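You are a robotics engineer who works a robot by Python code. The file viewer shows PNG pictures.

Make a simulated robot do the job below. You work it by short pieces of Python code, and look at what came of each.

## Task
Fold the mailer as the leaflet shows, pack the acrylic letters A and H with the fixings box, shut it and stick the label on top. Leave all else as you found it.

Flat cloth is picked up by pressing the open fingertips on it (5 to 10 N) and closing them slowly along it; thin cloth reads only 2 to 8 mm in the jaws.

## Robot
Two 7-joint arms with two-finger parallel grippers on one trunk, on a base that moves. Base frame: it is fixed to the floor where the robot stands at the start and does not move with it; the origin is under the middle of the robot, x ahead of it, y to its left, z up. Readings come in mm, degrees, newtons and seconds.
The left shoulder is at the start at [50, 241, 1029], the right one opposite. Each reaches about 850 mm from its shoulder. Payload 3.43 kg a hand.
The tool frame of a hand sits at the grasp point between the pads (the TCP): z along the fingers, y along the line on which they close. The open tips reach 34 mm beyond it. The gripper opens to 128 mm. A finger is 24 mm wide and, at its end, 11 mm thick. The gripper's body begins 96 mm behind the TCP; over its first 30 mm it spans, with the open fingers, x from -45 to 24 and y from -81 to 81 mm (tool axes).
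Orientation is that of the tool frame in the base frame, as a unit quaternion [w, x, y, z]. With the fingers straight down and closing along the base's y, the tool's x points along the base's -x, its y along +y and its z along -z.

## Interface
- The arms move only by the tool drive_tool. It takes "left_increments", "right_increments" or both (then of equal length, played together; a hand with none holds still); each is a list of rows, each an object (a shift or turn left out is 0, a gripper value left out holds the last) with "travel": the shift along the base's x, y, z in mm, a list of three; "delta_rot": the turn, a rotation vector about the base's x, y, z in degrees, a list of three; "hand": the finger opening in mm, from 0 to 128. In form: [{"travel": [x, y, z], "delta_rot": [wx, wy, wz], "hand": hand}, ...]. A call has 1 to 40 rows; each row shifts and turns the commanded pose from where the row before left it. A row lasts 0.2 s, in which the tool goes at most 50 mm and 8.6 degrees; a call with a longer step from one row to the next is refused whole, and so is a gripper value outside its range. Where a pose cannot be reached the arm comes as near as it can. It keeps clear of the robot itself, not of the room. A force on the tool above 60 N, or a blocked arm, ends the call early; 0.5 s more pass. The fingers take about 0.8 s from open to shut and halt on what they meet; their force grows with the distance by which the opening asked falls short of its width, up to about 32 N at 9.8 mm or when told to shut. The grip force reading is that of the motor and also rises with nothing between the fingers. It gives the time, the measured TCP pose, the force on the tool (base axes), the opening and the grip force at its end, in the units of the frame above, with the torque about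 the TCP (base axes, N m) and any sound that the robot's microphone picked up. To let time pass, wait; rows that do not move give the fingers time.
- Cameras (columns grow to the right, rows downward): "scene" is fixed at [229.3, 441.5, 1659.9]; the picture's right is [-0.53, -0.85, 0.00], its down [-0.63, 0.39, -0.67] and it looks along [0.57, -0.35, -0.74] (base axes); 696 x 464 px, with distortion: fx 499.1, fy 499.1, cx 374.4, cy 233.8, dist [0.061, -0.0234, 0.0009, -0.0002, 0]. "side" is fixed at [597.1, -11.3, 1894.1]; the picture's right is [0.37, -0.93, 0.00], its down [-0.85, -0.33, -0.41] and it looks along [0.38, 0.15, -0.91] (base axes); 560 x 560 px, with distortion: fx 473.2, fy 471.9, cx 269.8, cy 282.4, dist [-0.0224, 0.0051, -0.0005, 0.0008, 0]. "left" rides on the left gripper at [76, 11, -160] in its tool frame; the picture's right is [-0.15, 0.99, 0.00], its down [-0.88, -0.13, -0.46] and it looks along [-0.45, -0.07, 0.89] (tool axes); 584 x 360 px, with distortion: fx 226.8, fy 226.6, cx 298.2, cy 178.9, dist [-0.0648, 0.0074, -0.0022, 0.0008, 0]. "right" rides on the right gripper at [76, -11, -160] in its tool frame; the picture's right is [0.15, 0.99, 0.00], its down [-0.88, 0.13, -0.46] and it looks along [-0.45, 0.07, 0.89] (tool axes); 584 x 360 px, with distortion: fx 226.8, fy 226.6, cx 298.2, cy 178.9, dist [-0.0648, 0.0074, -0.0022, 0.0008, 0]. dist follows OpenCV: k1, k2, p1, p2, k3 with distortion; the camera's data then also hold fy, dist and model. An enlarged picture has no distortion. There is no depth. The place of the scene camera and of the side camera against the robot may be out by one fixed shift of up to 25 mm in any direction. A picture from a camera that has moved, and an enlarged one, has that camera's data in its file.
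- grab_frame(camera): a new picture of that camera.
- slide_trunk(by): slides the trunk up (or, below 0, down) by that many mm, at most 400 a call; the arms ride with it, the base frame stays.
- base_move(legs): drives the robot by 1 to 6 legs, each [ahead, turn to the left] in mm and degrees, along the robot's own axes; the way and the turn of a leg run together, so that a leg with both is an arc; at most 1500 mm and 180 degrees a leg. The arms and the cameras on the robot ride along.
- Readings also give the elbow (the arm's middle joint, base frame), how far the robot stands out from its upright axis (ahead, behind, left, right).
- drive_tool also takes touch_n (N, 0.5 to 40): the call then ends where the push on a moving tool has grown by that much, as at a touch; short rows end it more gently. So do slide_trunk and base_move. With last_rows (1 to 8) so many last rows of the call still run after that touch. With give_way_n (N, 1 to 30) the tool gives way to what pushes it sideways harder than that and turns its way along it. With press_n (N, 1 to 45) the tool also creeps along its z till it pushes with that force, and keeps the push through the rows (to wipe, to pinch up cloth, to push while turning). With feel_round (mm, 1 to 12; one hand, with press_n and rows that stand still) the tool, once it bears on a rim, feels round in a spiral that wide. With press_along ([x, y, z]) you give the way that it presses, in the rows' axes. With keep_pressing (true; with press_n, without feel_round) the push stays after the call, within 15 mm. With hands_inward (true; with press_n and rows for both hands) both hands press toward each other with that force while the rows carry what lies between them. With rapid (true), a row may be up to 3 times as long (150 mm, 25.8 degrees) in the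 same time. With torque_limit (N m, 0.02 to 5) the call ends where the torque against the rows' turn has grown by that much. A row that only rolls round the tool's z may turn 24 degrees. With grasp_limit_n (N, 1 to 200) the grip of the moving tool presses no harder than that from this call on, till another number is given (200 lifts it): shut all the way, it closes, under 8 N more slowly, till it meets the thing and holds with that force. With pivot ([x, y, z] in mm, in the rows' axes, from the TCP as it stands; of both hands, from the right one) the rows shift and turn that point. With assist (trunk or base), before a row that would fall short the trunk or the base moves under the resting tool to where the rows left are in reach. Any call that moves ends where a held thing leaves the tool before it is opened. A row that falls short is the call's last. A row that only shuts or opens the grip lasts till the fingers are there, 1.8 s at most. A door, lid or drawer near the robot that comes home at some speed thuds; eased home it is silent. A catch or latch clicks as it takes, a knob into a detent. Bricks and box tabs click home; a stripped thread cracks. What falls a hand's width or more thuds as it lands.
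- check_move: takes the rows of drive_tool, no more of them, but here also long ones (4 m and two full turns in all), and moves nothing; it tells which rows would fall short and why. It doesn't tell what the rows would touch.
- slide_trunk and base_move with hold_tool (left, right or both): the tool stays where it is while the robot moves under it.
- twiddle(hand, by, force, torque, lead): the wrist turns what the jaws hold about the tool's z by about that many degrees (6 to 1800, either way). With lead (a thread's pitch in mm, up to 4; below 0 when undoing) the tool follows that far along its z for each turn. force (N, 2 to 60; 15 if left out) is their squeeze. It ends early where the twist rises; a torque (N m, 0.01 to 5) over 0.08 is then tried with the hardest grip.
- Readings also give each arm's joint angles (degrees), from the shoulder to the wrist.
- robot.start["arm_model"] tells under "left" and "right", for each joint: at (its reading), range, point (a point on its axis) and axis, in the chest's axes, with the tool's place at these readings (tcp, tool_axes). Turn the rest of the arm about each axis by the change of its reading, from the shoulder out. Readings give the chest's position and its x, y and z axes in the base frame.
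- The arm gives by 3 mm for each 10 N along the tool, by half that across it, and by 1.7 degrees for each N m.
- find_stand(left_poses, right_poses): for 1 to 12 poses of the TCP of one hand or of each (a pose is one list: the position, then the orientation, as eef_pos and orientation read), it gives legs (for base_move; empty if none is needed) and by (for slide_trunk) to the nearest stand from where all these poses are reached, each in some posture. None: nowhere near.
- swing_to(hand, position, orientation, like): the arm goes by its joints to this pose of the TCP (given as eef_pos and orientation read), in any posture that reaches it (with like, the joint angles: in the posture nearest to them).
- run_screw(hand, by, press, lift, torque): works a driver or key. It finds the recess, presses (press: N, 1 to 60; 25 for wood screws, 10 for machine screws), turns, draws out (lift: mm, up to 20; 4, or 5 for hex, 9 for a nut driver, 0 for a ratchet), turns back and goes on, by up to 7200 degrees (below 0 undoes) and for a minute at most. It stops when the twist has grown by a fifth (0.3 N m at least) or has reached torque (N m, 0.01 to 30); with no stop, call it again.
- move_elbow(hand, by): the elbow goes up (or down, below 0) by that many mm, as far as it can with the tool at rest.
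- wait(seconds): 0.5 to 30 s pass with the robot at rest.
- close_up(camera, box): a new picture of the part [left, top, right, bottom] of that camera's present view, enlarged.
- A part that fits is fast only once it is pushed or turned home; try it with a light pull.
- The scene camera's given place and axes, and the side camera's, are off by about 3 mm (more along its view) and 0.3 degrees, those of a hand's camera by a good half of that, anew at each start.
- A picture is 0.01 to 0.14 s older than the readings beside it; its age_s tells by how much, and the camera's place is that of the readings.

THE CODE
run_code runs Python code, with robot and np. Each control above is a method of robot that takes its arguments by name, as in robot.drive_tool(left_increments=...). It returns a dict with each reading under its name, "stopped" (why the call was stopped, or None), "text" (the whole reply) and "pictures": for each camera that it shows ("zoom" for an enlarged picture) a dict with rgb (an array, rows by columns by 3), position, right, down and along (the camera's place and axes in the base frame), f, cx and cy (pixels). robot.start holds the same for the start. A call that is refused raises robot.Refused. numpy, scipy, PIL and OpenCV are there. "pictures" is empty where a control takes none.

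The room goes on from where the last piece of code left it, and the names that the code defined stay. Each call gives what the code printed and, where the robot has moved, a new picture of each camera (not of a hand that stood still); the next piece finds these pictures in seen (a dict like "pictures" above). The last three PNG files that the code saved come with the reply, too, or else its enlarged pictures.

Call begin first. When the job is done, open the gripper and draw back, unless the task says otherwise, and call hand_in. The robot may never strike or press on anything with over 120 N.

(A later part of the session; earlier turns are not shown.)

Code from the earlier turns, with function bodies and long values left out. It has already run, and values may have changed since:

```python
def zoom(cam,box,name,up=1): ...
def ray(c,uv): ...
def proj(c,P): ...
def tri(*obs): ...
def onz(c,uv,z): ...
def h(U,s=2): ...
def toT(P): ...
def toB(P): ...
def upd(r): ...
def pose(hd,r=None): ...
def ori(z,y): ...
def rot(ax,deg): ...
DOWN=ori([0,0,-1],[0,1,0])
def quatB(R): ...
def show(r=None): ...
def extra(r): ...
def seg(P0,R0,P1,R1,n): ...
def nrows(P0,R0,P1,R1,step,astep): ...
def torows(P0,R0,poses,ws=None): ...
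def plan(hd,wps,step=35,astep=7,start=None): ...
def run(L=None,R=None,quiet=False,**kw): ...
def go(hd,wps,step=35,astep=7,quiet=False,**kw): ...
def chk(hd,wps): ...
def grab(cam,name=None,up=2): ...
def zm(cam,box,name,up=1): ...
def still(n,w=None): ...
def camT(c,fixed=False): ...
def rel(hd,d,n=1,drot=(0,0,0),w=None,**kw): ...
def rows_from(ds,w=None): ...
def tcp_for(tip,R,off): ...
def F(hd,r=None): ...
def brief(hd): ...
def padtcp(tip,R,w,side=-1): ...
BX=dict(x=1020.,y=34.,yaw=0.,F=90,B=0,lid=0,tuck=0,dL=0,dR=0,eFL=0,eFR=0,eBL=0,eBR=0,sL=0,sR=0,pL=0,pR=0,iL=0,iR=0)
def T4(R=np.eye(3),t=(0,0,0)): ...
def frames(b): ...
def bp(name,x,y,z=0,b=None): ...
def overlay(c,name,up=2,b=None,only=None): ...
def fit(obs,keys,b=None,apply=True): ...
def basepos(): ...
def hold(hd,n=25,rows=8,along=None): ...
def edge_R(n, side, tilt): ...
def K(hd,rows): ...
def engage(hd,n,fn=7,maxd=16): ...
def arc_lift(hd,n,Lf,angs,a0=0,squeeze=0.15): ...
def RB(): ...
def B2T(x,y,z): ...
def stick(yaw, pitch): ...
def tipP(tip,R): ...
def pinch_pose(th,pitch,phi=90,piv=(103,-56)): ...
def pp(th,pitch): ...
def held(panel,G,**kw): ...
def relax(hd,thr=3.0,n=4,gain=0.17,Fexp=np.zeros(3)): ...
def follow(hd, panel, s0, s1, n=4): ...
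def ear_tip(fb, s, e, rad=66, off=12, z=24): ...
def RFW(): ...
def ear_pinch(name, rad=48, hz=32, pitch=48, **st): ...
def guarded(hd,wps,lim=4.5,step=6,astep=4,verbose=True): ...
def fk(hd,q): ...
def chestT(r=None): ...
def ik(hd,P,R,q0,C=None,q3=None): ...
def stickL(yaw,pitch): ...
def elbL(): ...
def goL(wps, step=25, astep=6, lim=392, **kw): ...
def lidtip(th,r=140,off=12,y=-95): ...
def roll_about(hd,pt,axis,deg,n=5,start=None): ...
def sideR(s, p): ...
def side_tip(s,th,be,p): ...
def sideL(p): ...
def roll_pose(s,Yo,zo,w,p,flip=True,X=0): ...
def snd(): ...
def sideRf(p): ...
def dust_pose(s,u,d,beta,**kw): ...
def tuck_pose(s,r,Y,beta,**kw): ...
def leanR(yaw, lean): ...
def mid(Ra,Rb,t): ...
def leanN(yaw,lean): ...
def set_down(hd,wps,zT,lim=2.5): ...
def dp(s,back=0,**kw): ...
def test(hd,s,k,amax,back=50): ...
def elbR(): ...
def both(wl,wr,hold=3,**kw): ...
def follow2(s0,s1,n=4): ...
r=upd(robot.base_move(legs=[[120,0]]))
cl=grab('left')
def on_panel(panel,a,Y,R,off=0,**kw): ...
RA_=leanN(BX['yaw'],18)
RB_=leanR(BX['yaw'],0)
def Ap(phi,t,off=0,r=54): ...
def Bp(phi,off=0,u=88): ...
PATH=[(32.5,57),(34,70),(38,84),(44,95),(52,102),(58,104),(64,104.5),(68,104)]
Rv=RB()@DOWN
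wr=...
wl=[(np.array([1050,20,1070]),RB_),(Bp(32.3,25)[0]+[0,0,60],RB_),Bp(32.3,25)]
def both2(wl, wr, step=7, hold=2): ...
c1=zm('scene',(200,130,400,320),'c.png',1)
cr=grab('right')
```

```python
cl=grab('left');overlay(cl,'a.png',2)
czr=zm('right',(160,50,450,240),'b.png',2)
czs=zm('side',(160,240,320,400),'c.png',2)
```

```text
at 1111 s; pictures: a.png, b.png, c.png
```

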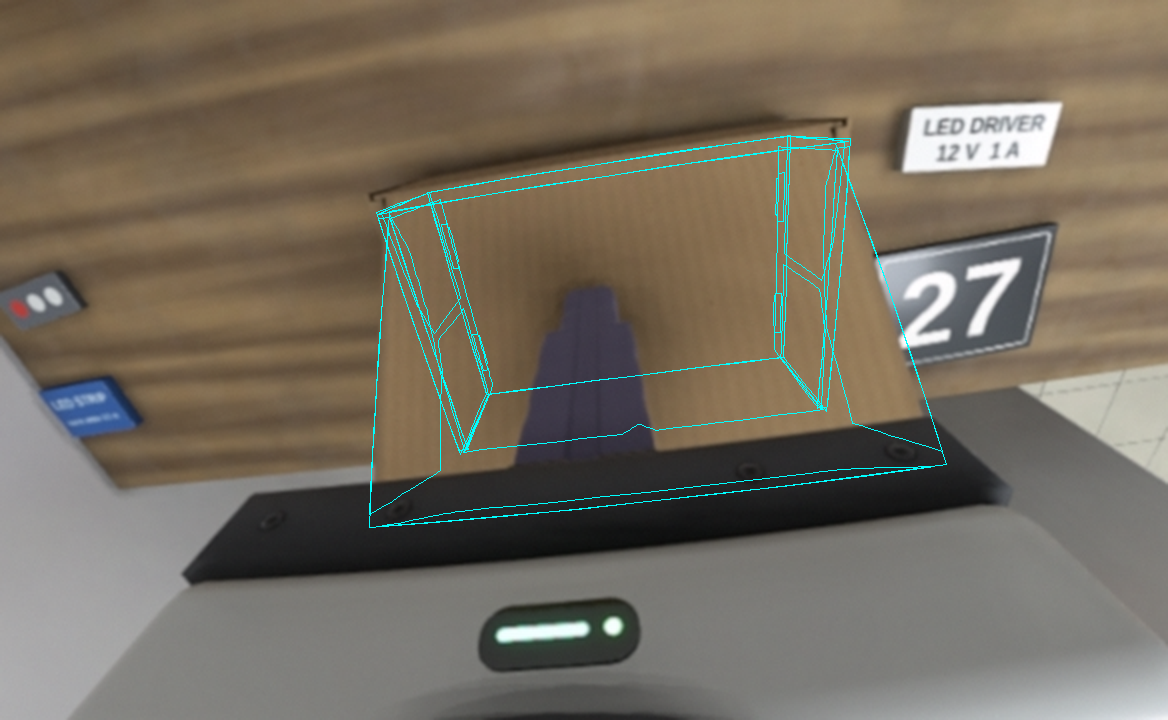

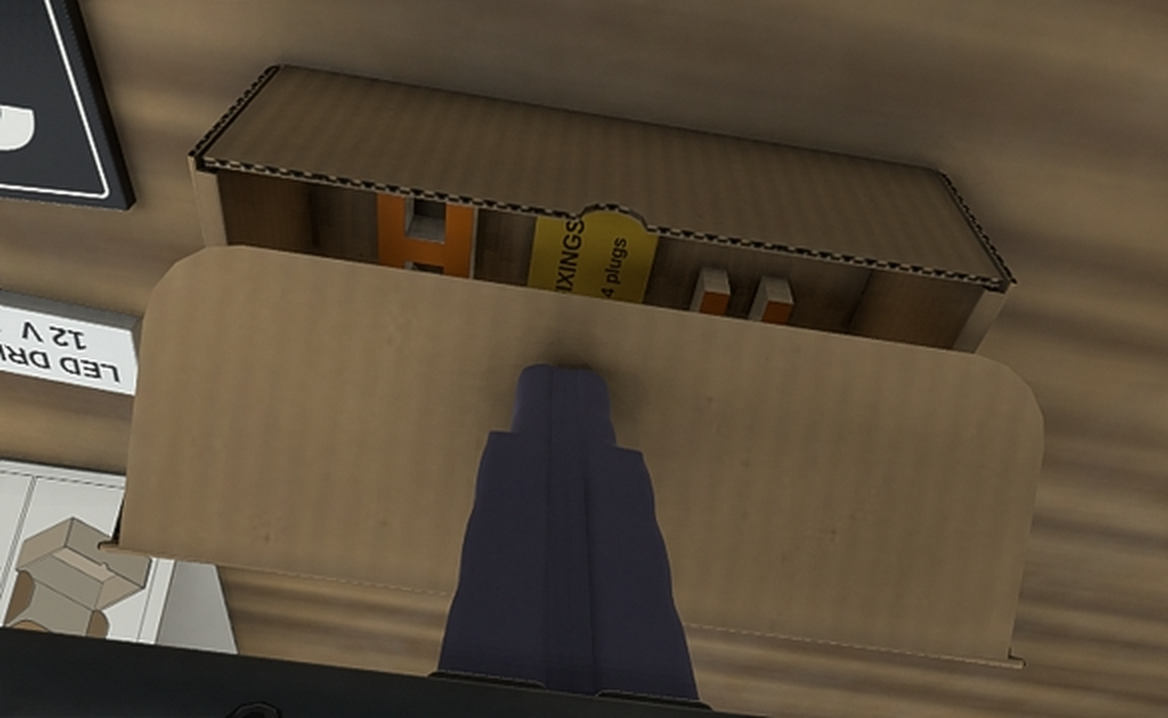

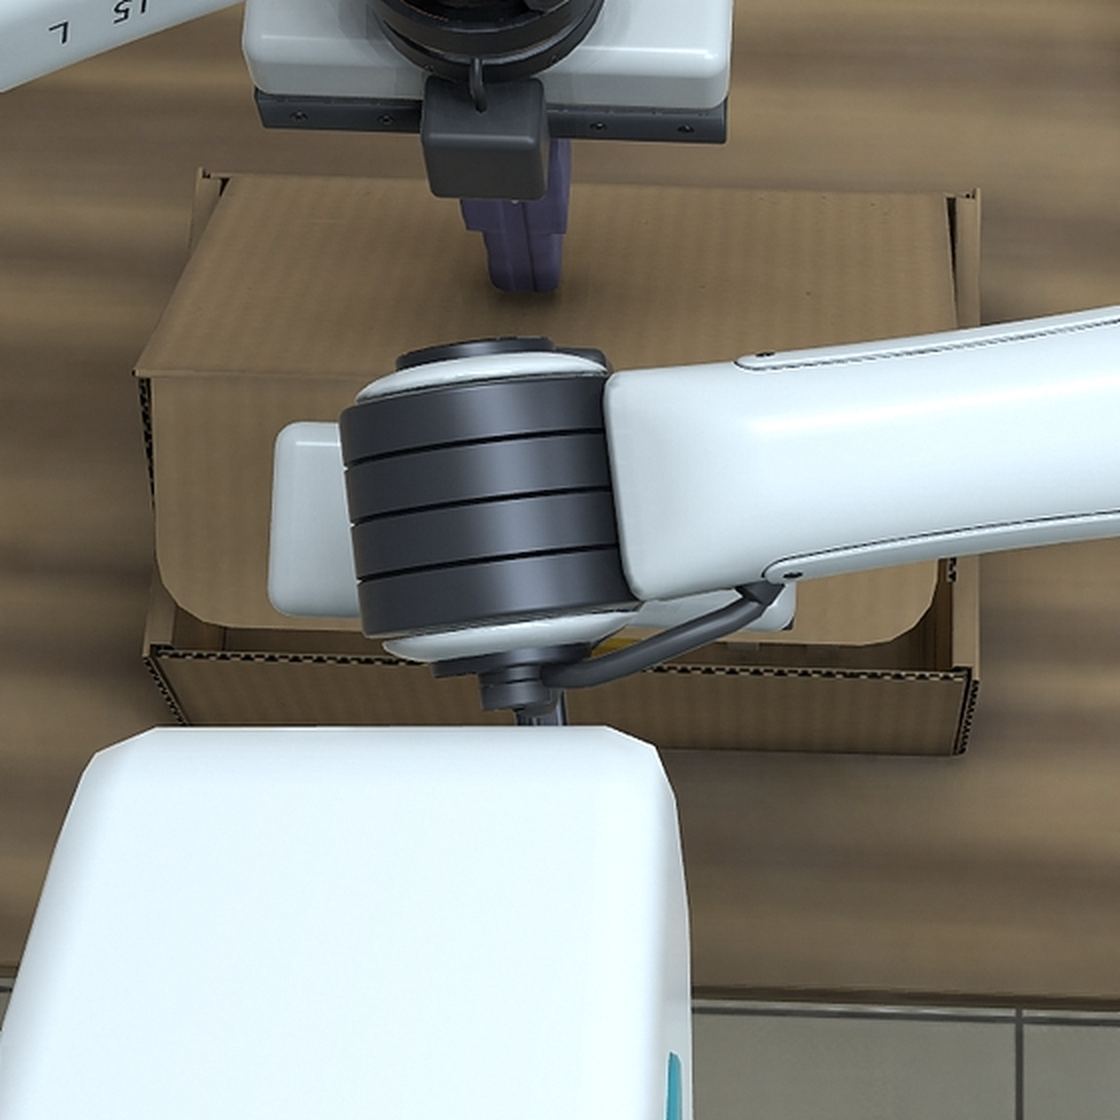

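```python
obs=[(czr,h((281,66)),'F',(0,-130,-1)),(czr,h((938,170)),'F',(0,130,-1)),(czr,h((205,162)),'F',(-85.5,-130)),(czr,h((1003,287)),'F',(-85.5,130)),
(czr,h((99,544)),'lid',(169.5,-125)),(czr,h((1025,664)),'lid',(169.5,125)),(czr,h((230,246)),'tuck',(80,-101,-1)),(czr,h((960,351)),'tuck',(80,101,-1)),
(czs,h((135,373)),'lid',(169.5,125)),(czs,h((232,176)),'lid',(0,121)),(czs,h((946,195)),'lid',(0,-121)),(czs,h((157,651)),'F',(-85.5,130)),(czs,h((965,673)),'F',(-85.5,-130)),(czs,h((222,626)),'tuck',(80,101)),(czs,h((870,645)),'tuck',(80,-101)),
(cl,h((378,195)),'B',(89,130)),(cl,h((838,121)),'B',(89,-130))]
b=fit(obs,['x','y','yaw','F','B','lid','tuck'],apply=False)
def gaps(b):
    f=frames(b);out={}
    for hd,pn in (('right','tuck'),('left','lid')):
        P,R=pose(hd);tip=P+R[:,2]*34;q=np.linalg.inv(f[pn])@[*tip,1];n=-f[pn][:3,2]
        out[hd]=(round(q[0],1),round(-q[2]-1.15-10.5*abs(R[:,0]@n),1))
    t=(np.linalg.inv(f['base'])@f['tuck']@[80,0,-1.15,1])[:3];w=(np.linalg.inv(f['base'])@f['F']@[-85.5,0,1.15,1])[:3];H=(np.linalg.inv(f['base'])@f['lid']@[0,0,0,1])[:3]
    print(out,'tip',t.round(1),'wall',w.round(1),'margin',round(np.linalg.norm(w-H)-np.linalg.norm(t-H),1))
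gaps(b)
```

```text
{'x': 984.3, 'y': -122.8, 'yaw': -0.1, 'F': 90.0, 'B': 92.8, 'lid': 44.5, 'tuck': 86.9} res [1.7 4.7 1.2 4.6 1.2 2.6 0.6 5.6 1.  3.3 3.5 2.4 2.  3.3 3.7 2.8 5.6]
{'right': (np.float64(48.8), np.float64(3.6)), 'left': (np.float64(91.8), np.float64(0.3))} tip [-98.5   0.  149.2] wall [-87.4  -0.   85.5] margin -20.8
at 1111 s; pictures: none, as the robot has not moved
```

```python
BX.update(x=984,y=-122,yaw=-0.2,F=90,B=92.5,lid=44.5,tuck=88)
def Ap(phi,t,off=0,r=51): return on_panel('tuck',r,-12,RA_,off,lid=phi-(BX['B']-90),tuck=t)
def Bp(phi,off=0,u=90): return on_panel('lid',u,12,RB_,off,lid=phi-(BX['B']-90))
for ph,t in [(50,93),(54,98),(58,102)]:
    if both2(Bp(ph,-1.5),Ap(ph,t,1))>12: print('HALT');break
    BX.update(lid=ph-2.5,tuck=t)
czr=zm('right',(120,50,480,270),'b.png',2);overlay(czr,'a.png',2)
czs=zm('side',(160,240,320,400),'c.png',2)
```

```text
L [1002.5 -111.7  968.8] [1.8 0.8 1.4] R [ 890.3 -133.7  975.2] [-3.8 -0.4  2.7] []
L [1000.3 -109.5  962.6] [2.1 1.2 1.7] R [ 888.6 -133.9  961.8] [-4.6  0.7  1.1] []
L [ 995.9 -108.8  956.7] [ 2.1 -1.4  1.9] R [ 886.3 -132.9  946.4] [-4.1  0.5  1.5] []
at 1114 s; pictures: scene, right, left, side, b.png, a.png, c.png
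```

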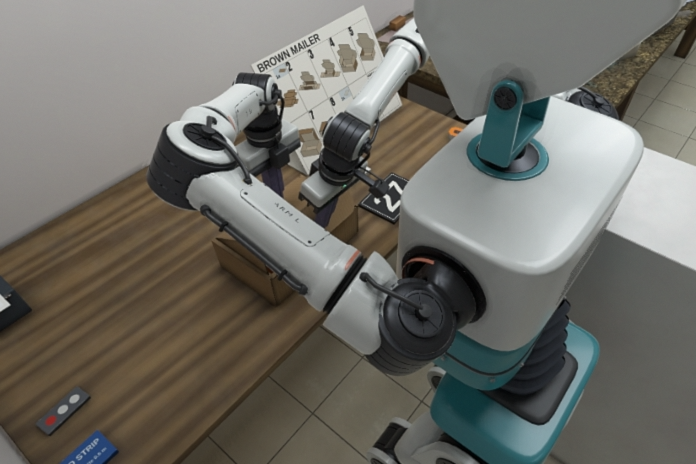

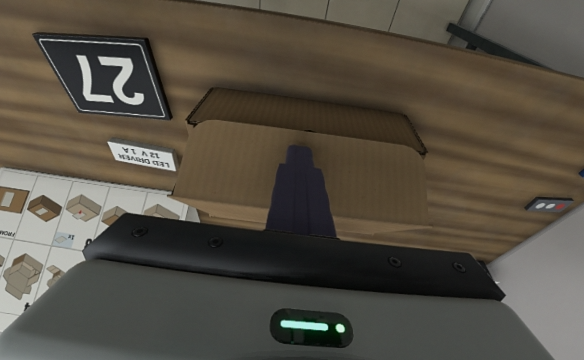

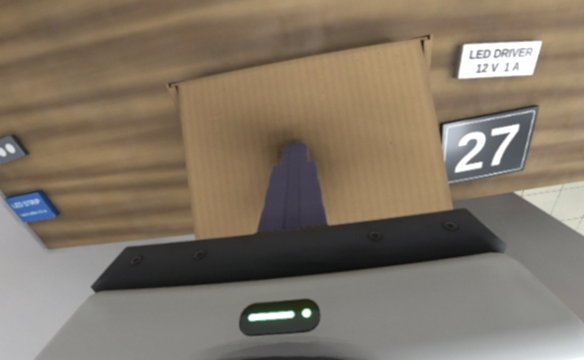

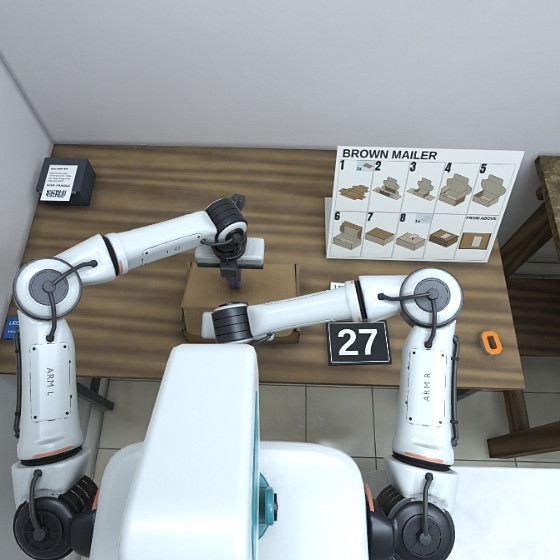

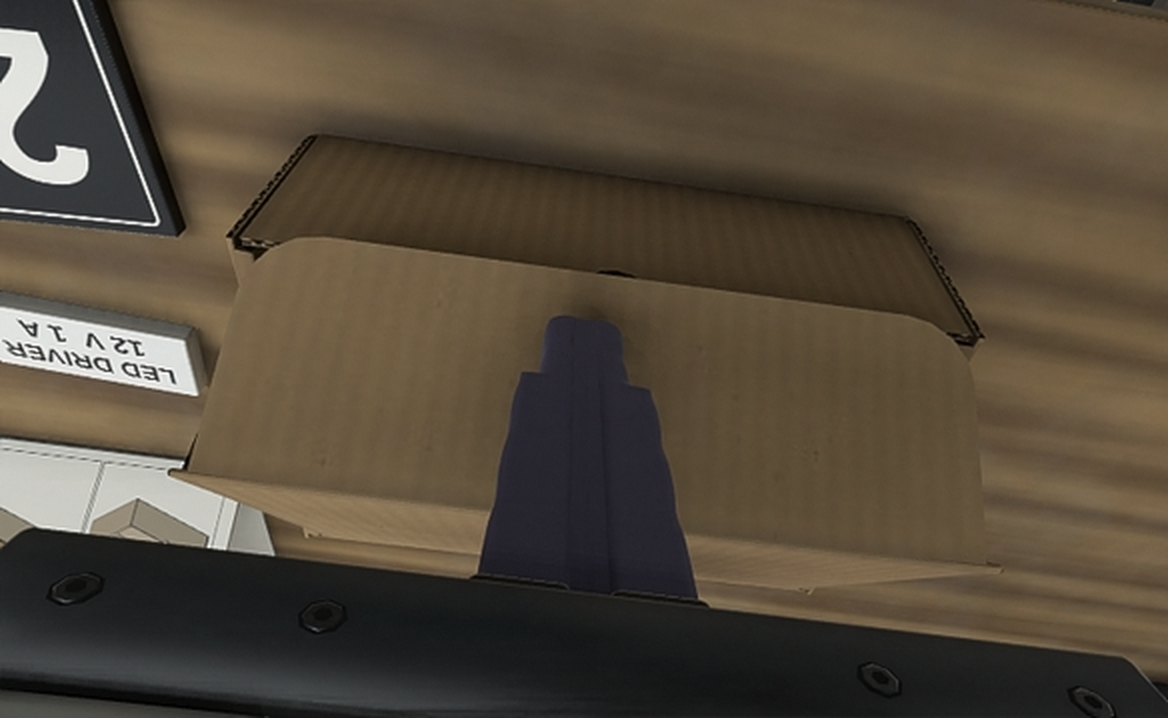

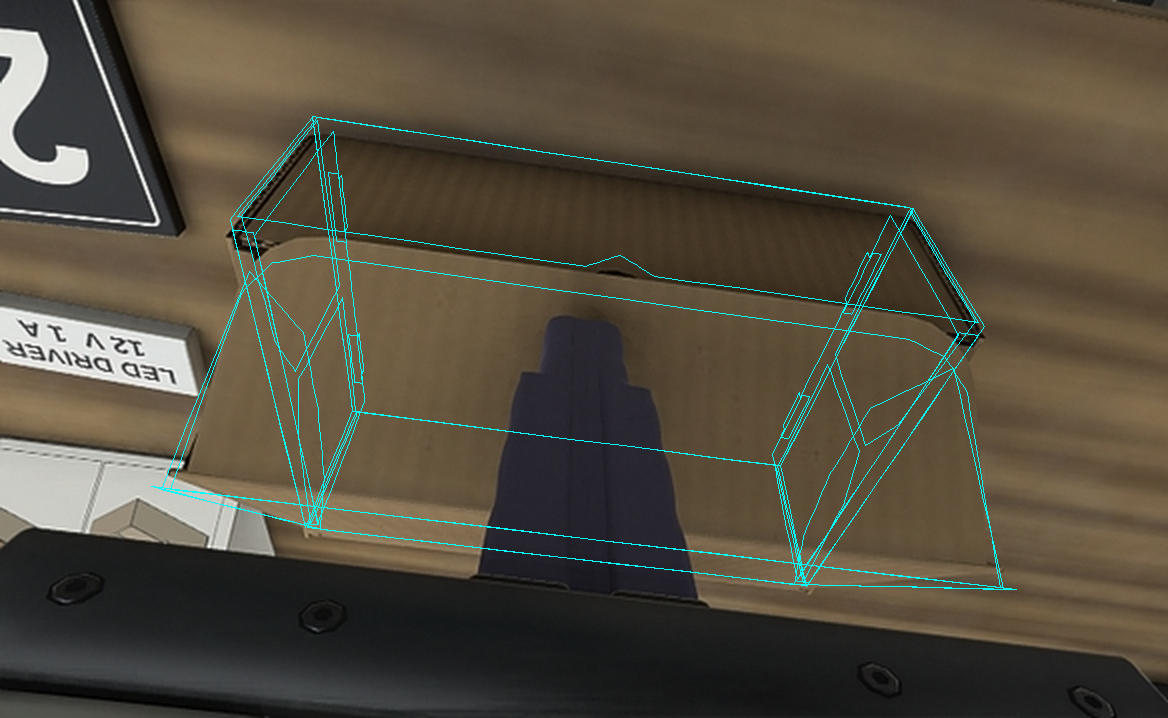

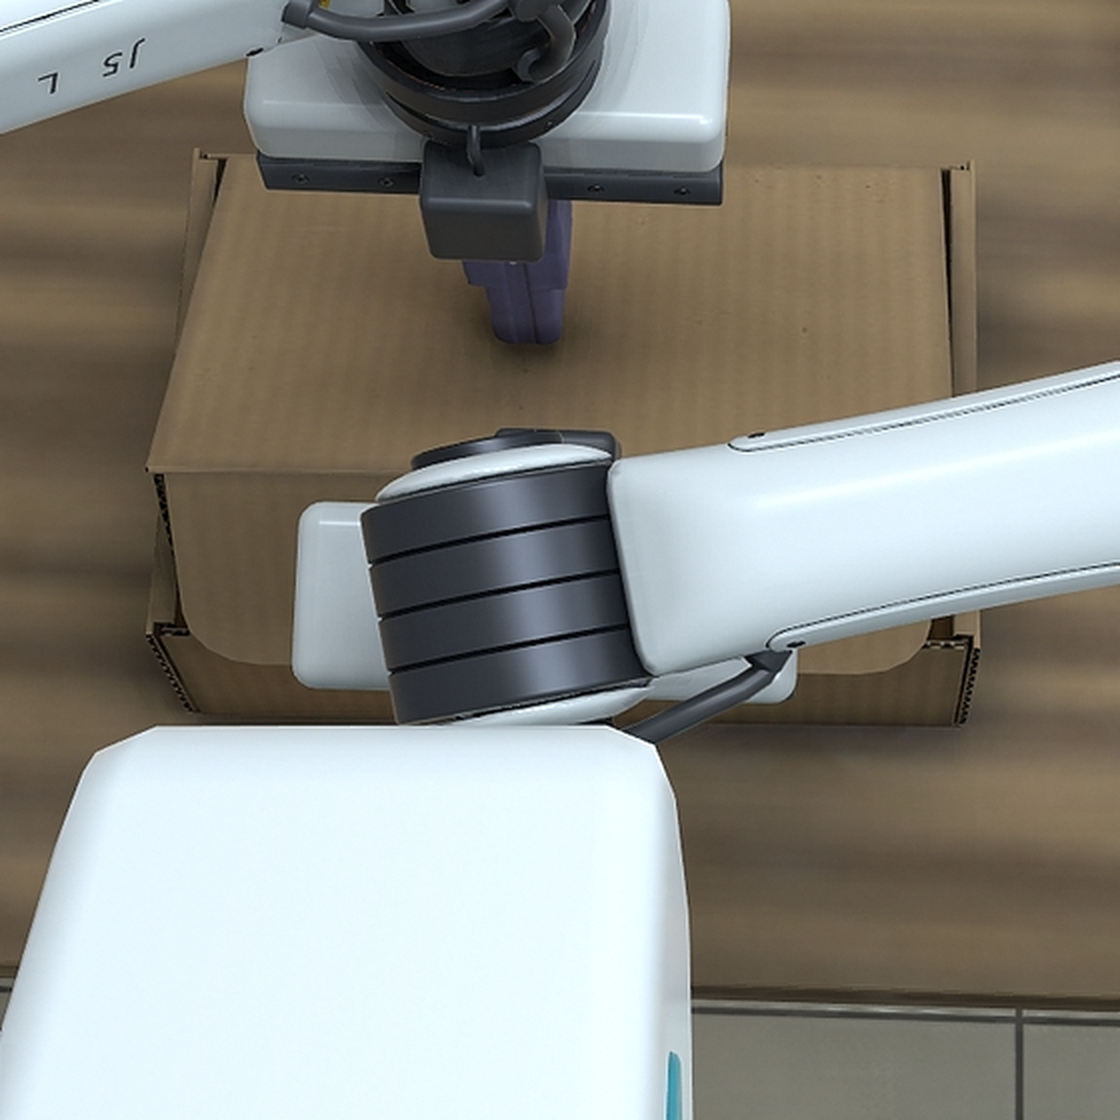

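```python
BX.update(x=991,y=-121.5,yaw=0.1)
for ph,t,off in [(58,88,0),(54,76,0),(50,62,2),(49,58,14)]:
    both2(Bp(ph,6+off),Ap(ph,t,off))
P,R=pose('left')
wl=[(P+[25,0,10],R),(tipP(B2T(112,4,125),RB_),RB_),(tipP(B2T(110,4,62),RB_),RB_)]
chk('left',wl)
ok=guarded('left',wl,lim=4,step=12);show()
BX.update(lid=47,tuck=61)
czr=grab('right');overlay(czr,'a.png',2)
cl=grab('left');overlay(cl,'b.png',2)
czs=zm('side',(160,240,320,400),'c.png',2);overlay(czs,'c.png',2)
```

```text
L [1005.  -109.6  963.1] [-0.9  0.5 -0.4] R [ 887.2 -133.9  957.6] [-1.   0.5  0.8] []
L [1010.7 -110.   969.9] [-0.9  0.2  1. ] R [ 889.7 -134.9  973.1] [-0.3  0.   0.7] []
L [1017.4 -108.4  973.2] [ 0.2 -0.1  0.7] R [ 883.6 -132.9  997.2] [ 0.1  0.3 -0.6] []
L [1027.  -111.3  987.3] [ 0.5 -0.1 -0.5] R [ 885.2 -133.5 1014.2] [-1.4  0.6  0.3] []
every row is in reach
0 left [1050.  -109.4  995.2] F [-0.1 -0.2  0.1] T [-0.01, 0.03, -0.03] w 0.0 
1 left [1103.2 -119.3  939.2] F [ 0.3 -0.1  0.4] T [-0.01, -0.02, -0.03] w 0.0 
2 left [1100.6 -114.5  880.1] F [-0.1  0.4  0. ] T [-0.02, 0.02, 0.02] w 0.0 
t 1123.9 stopped: None
  left P [1100.6 -114.5  880.1] z [-0. -0. -1.] y [-0.01 -1.    0.  ] F [-0.1  0.4  0. ] w 0.0 gf 24.9 elb [ 839.   23. 1163.] q [  91  -10 -118   24  -63   80   30]
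  right P [ 885.  -133.6 1013.9] z [ 0.31 -0.   -0.95] y [ 0.  1. -0.] F [-1.1 -0.6  0.4] w 0.0 gf 24.6 elb [ 826. -431. 1275.] q [110  11 -96 110 -90  85 -81]
  >> left joints allow a turn about the tool's z of: [200.0, -140.0]
at 1124 s; pictures: scene, right, left, side, a.png, b.png, c.png
```

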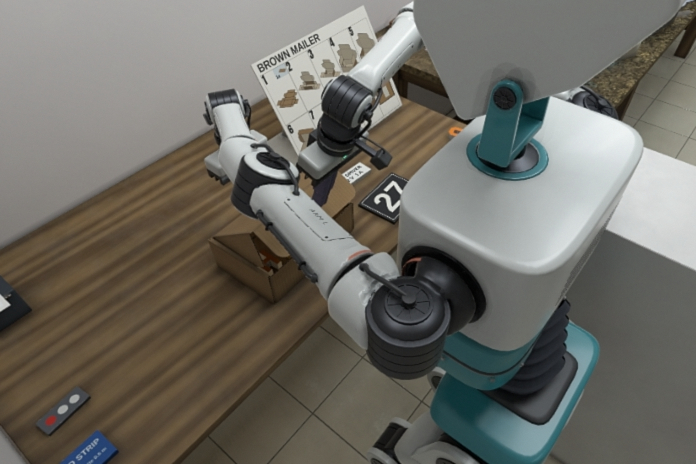

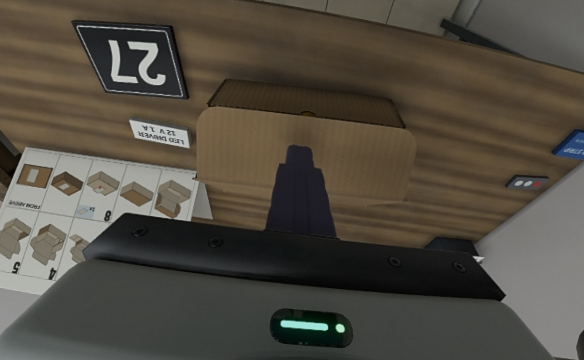

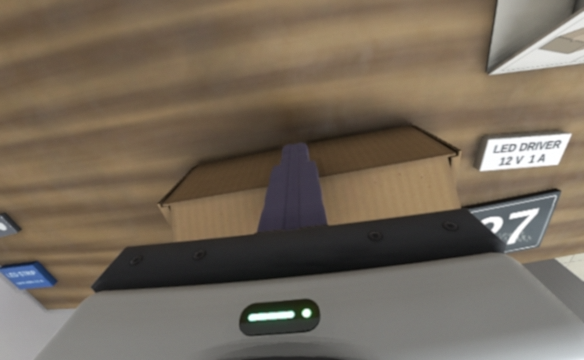

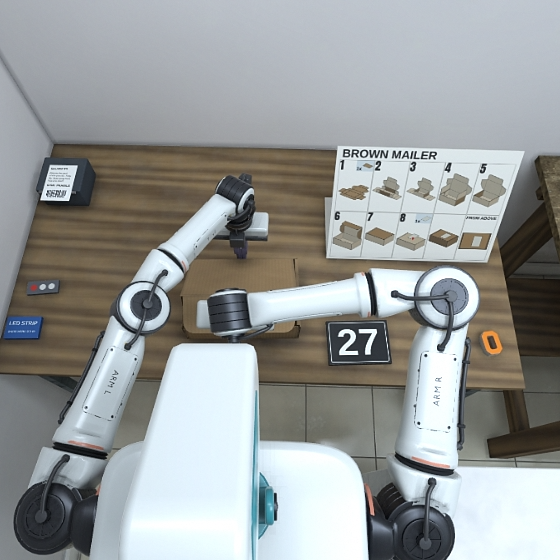

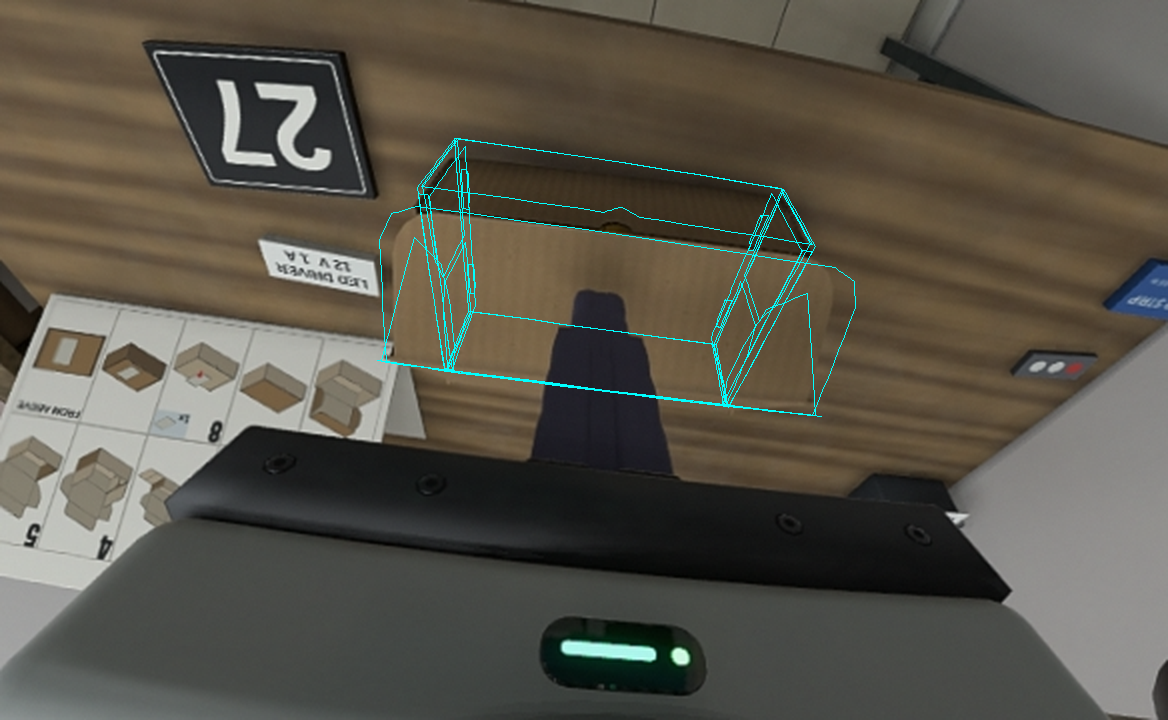

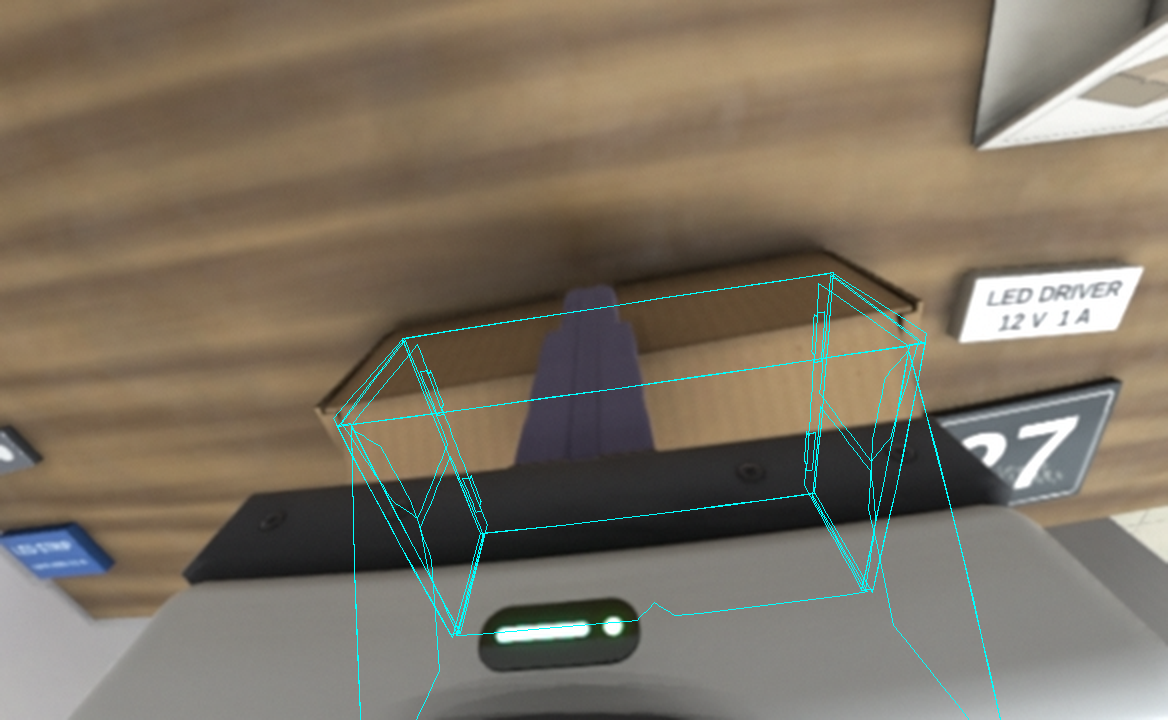

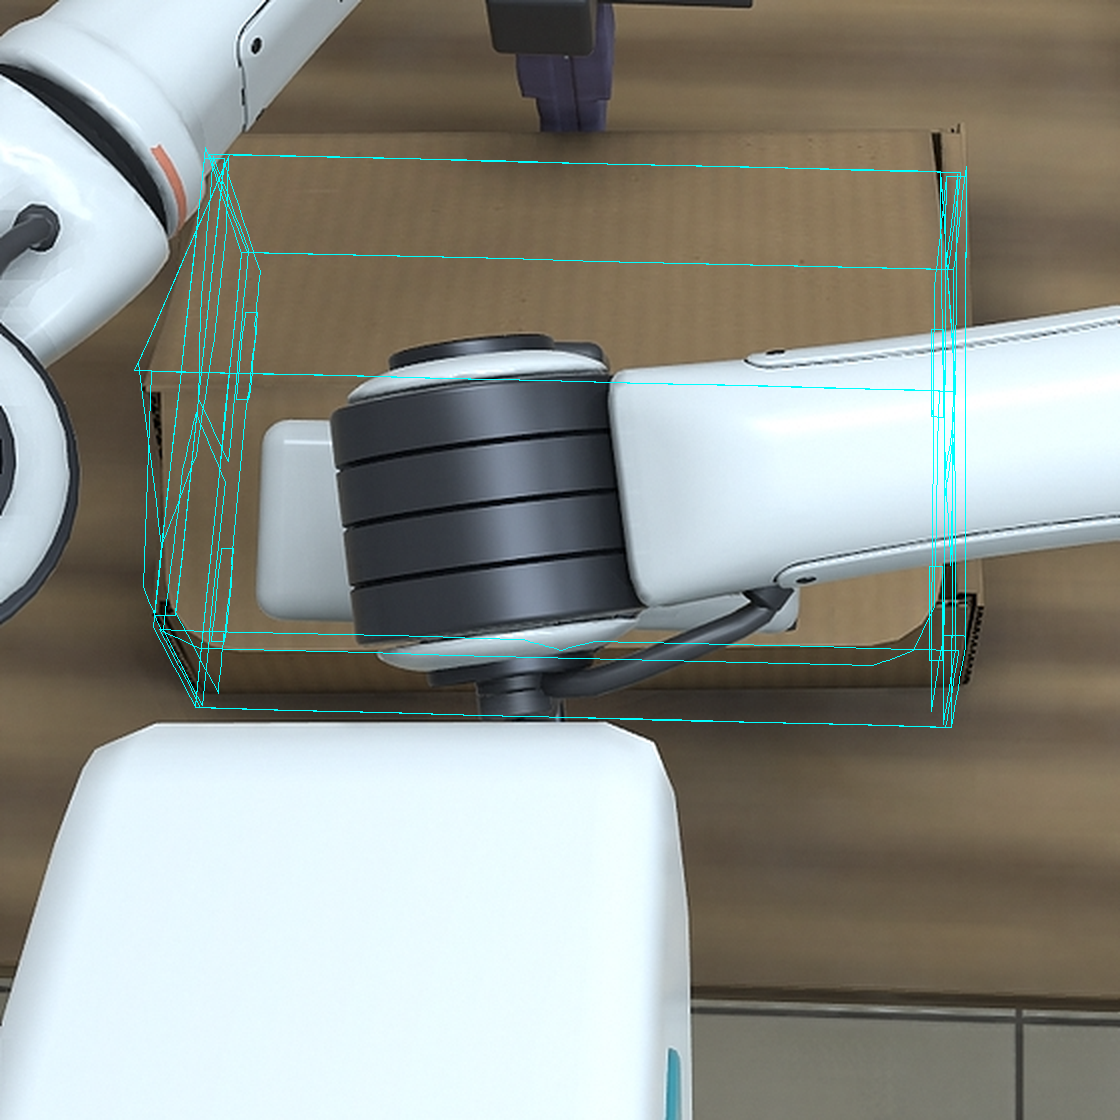

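```python
obs=[(cl,h((407,329)),'B',(0,130,-1)),(cl,h((820,250)),'B',(0,-130,-1)),(cl,h((328,410)),'B',(89,130,-1)),(cl,h((912,305)),'B',(89,-130,-1)),
(czr,h((453,158)),'F',(0,-130,-1)),(czr,h((780,199)),'F',(0,130,-1)),(czr,h((386,354)),'lid',(169.5,-125)),(czr,h((812,402)),'lid',(169.5,125)),(czr,h((432,211)),'tuck',(80,-101,-1)),(czr,h((805,255)),'tuck',(80,101,-1)),
(czs,h((140,386)),'lid',(169.5,125)),(czs,h((933,130)),'lid',(0,-121)),(czs,h((972,596)),'F',(-85.5,-130)),(czs,h((195,692)),'F',(0,130)),(czs,h((215,648)),'tuck',(80,101)),(czs,h((865,645)),'tuck',(80,-101))]
b=fit(obs,['x','y','yaw','F','B','lid','tuck'],apply=False);gaps(b)
print((np.linalg.inv(frames(b)['B'])@[*(pose('left')[0]+[0,0,-34]),1]).round(1))
overlay(czs,'c.png',2,b=b);overlay(czr,'a.png',2,b=b)
```

```text
{'x': 1001.7, 'y': -120.5, 'yaw': 1.7, 'F': 93.1, 'B': 91.1, 'lid': 53.7, 'tuck': 66.9} res [5.8 2.2 1.8 3.1 4.3 4.7 0.6 2.6 0.3 1.6 0.3 3.6 3.9 5.4 3.3 4.4]
{'right': (np.float64(39.7), np.float64(36.1)), 'left': (np.float64(-24.3), np.float64(-20.5))} tip [-120.3   -0.   145.6] wall [-82.7  -0.   85.3] margin -45.2
[ 63.9   3.1 -11.8   1. ]
at 1124 s; pictures: c.png, a.png
```

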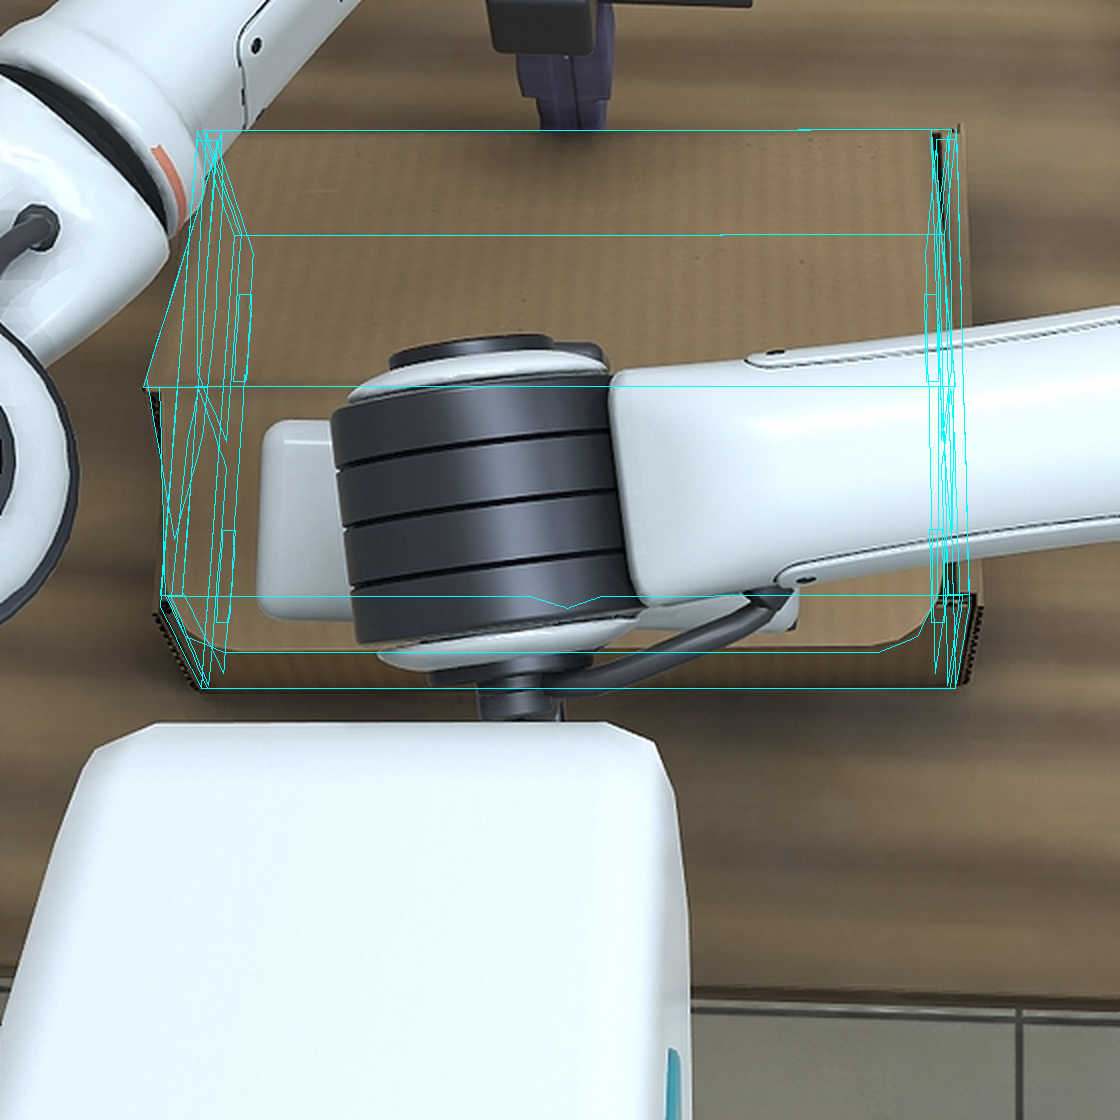

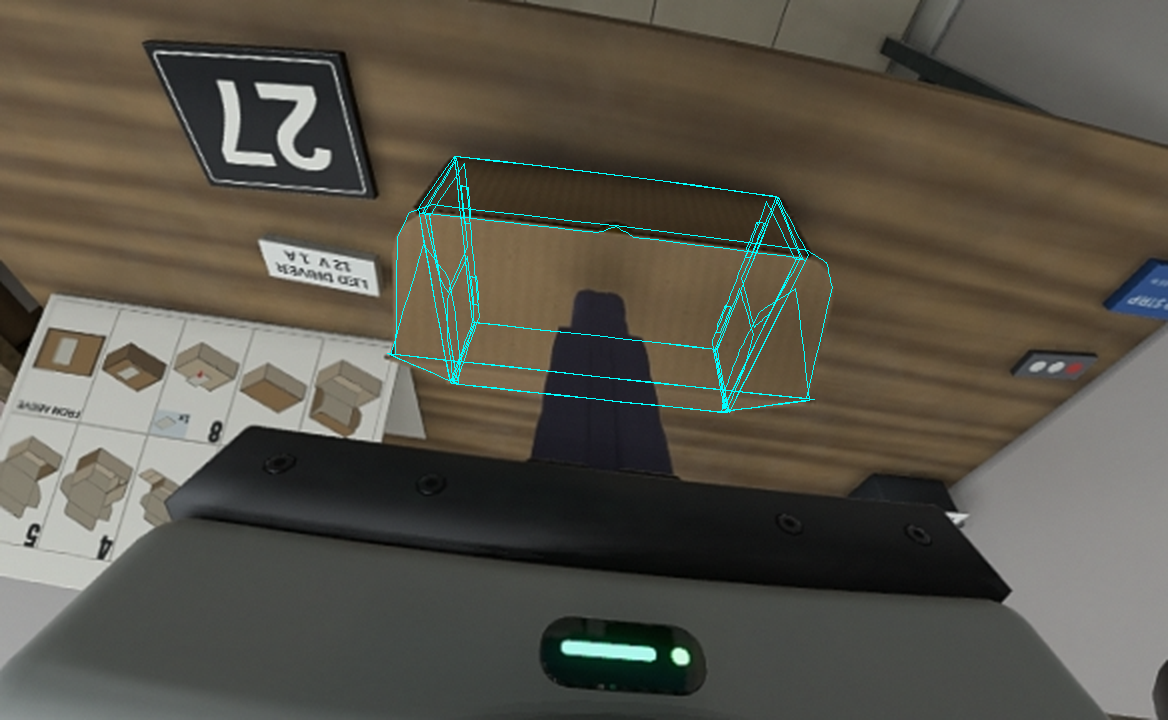

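```python
BX.update(b);BX.update(F=92.5)
RA_=leanN(BX['yaw'],18)
def Ap(phi,t,off=0,r=50): return on_panel('tuck',r,0,RA_,off,lid=phi-(BX['B']-90),tuck=t)
def stepA(ph,t,off=0,r=50):
    ok=guarded('right',[Ap(ph,t,off,r)],lim=12,step=6,verbose=False)
    print((ph,t),'R',pose('right')[0].round(1),F('right').round(1),'L',pose('left')[0].round(1),F('left').round(1),snd());BX.update(lid=ph-(BX['B']-90),tuck=t);return ok
for a in [(54.8,66,8),(55,72,0),(55.5,82,0),(56,92,0),(57,100,0),(58,105,0)]:
    if not stepA(*a): break
czr=zm('right',(120,50,480,270),'b.png',2);overlay(czr,'a.png',2)
czs=zm('side',(160,240,320,400),'c.png',2)
```

```text
(54.8, 66) R [ 890.5 -124.4  985.3] [ 0.7 -0.9 -0.2] L [1100.7 -114.3  880.4] [-0.6 -0.2  0.3] []
(55, 72) R [ 895.6 -122.9  974. ] [-1.7  0.1  2.2] L [1100.5 -114.4  880.5] [-0.7  0.1  0.1] []
(55.5, 82) R [ 898.9 -123.3  967.3] [-1.7  0.5  2.3] L [1100.7 -114.3  880.6] [ 0.9  1.3 -0.3] []
(56, 92) R [ 904.5 -124.   960.3] [-3.5  0.4  3.1] L [1101.4 -115.5  881.8] [ 1.5  0.5 -0.7] []
(57, 100) R [ 906.8 -121.9  950.8] [-4.8 -0.5  1.6] L [1101.5 -115.4  881.9] [2.6 0.7 0.3] []
(58, 105) R [ 911.1 -123.5  949. ] [-2.9 -0.3  1.2] L [1101.5 -115.4  881.9] [2.3 0.7 0.1] []
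at 1130 s; pictures: scene, right, side, b.png, a.png, c.png
```

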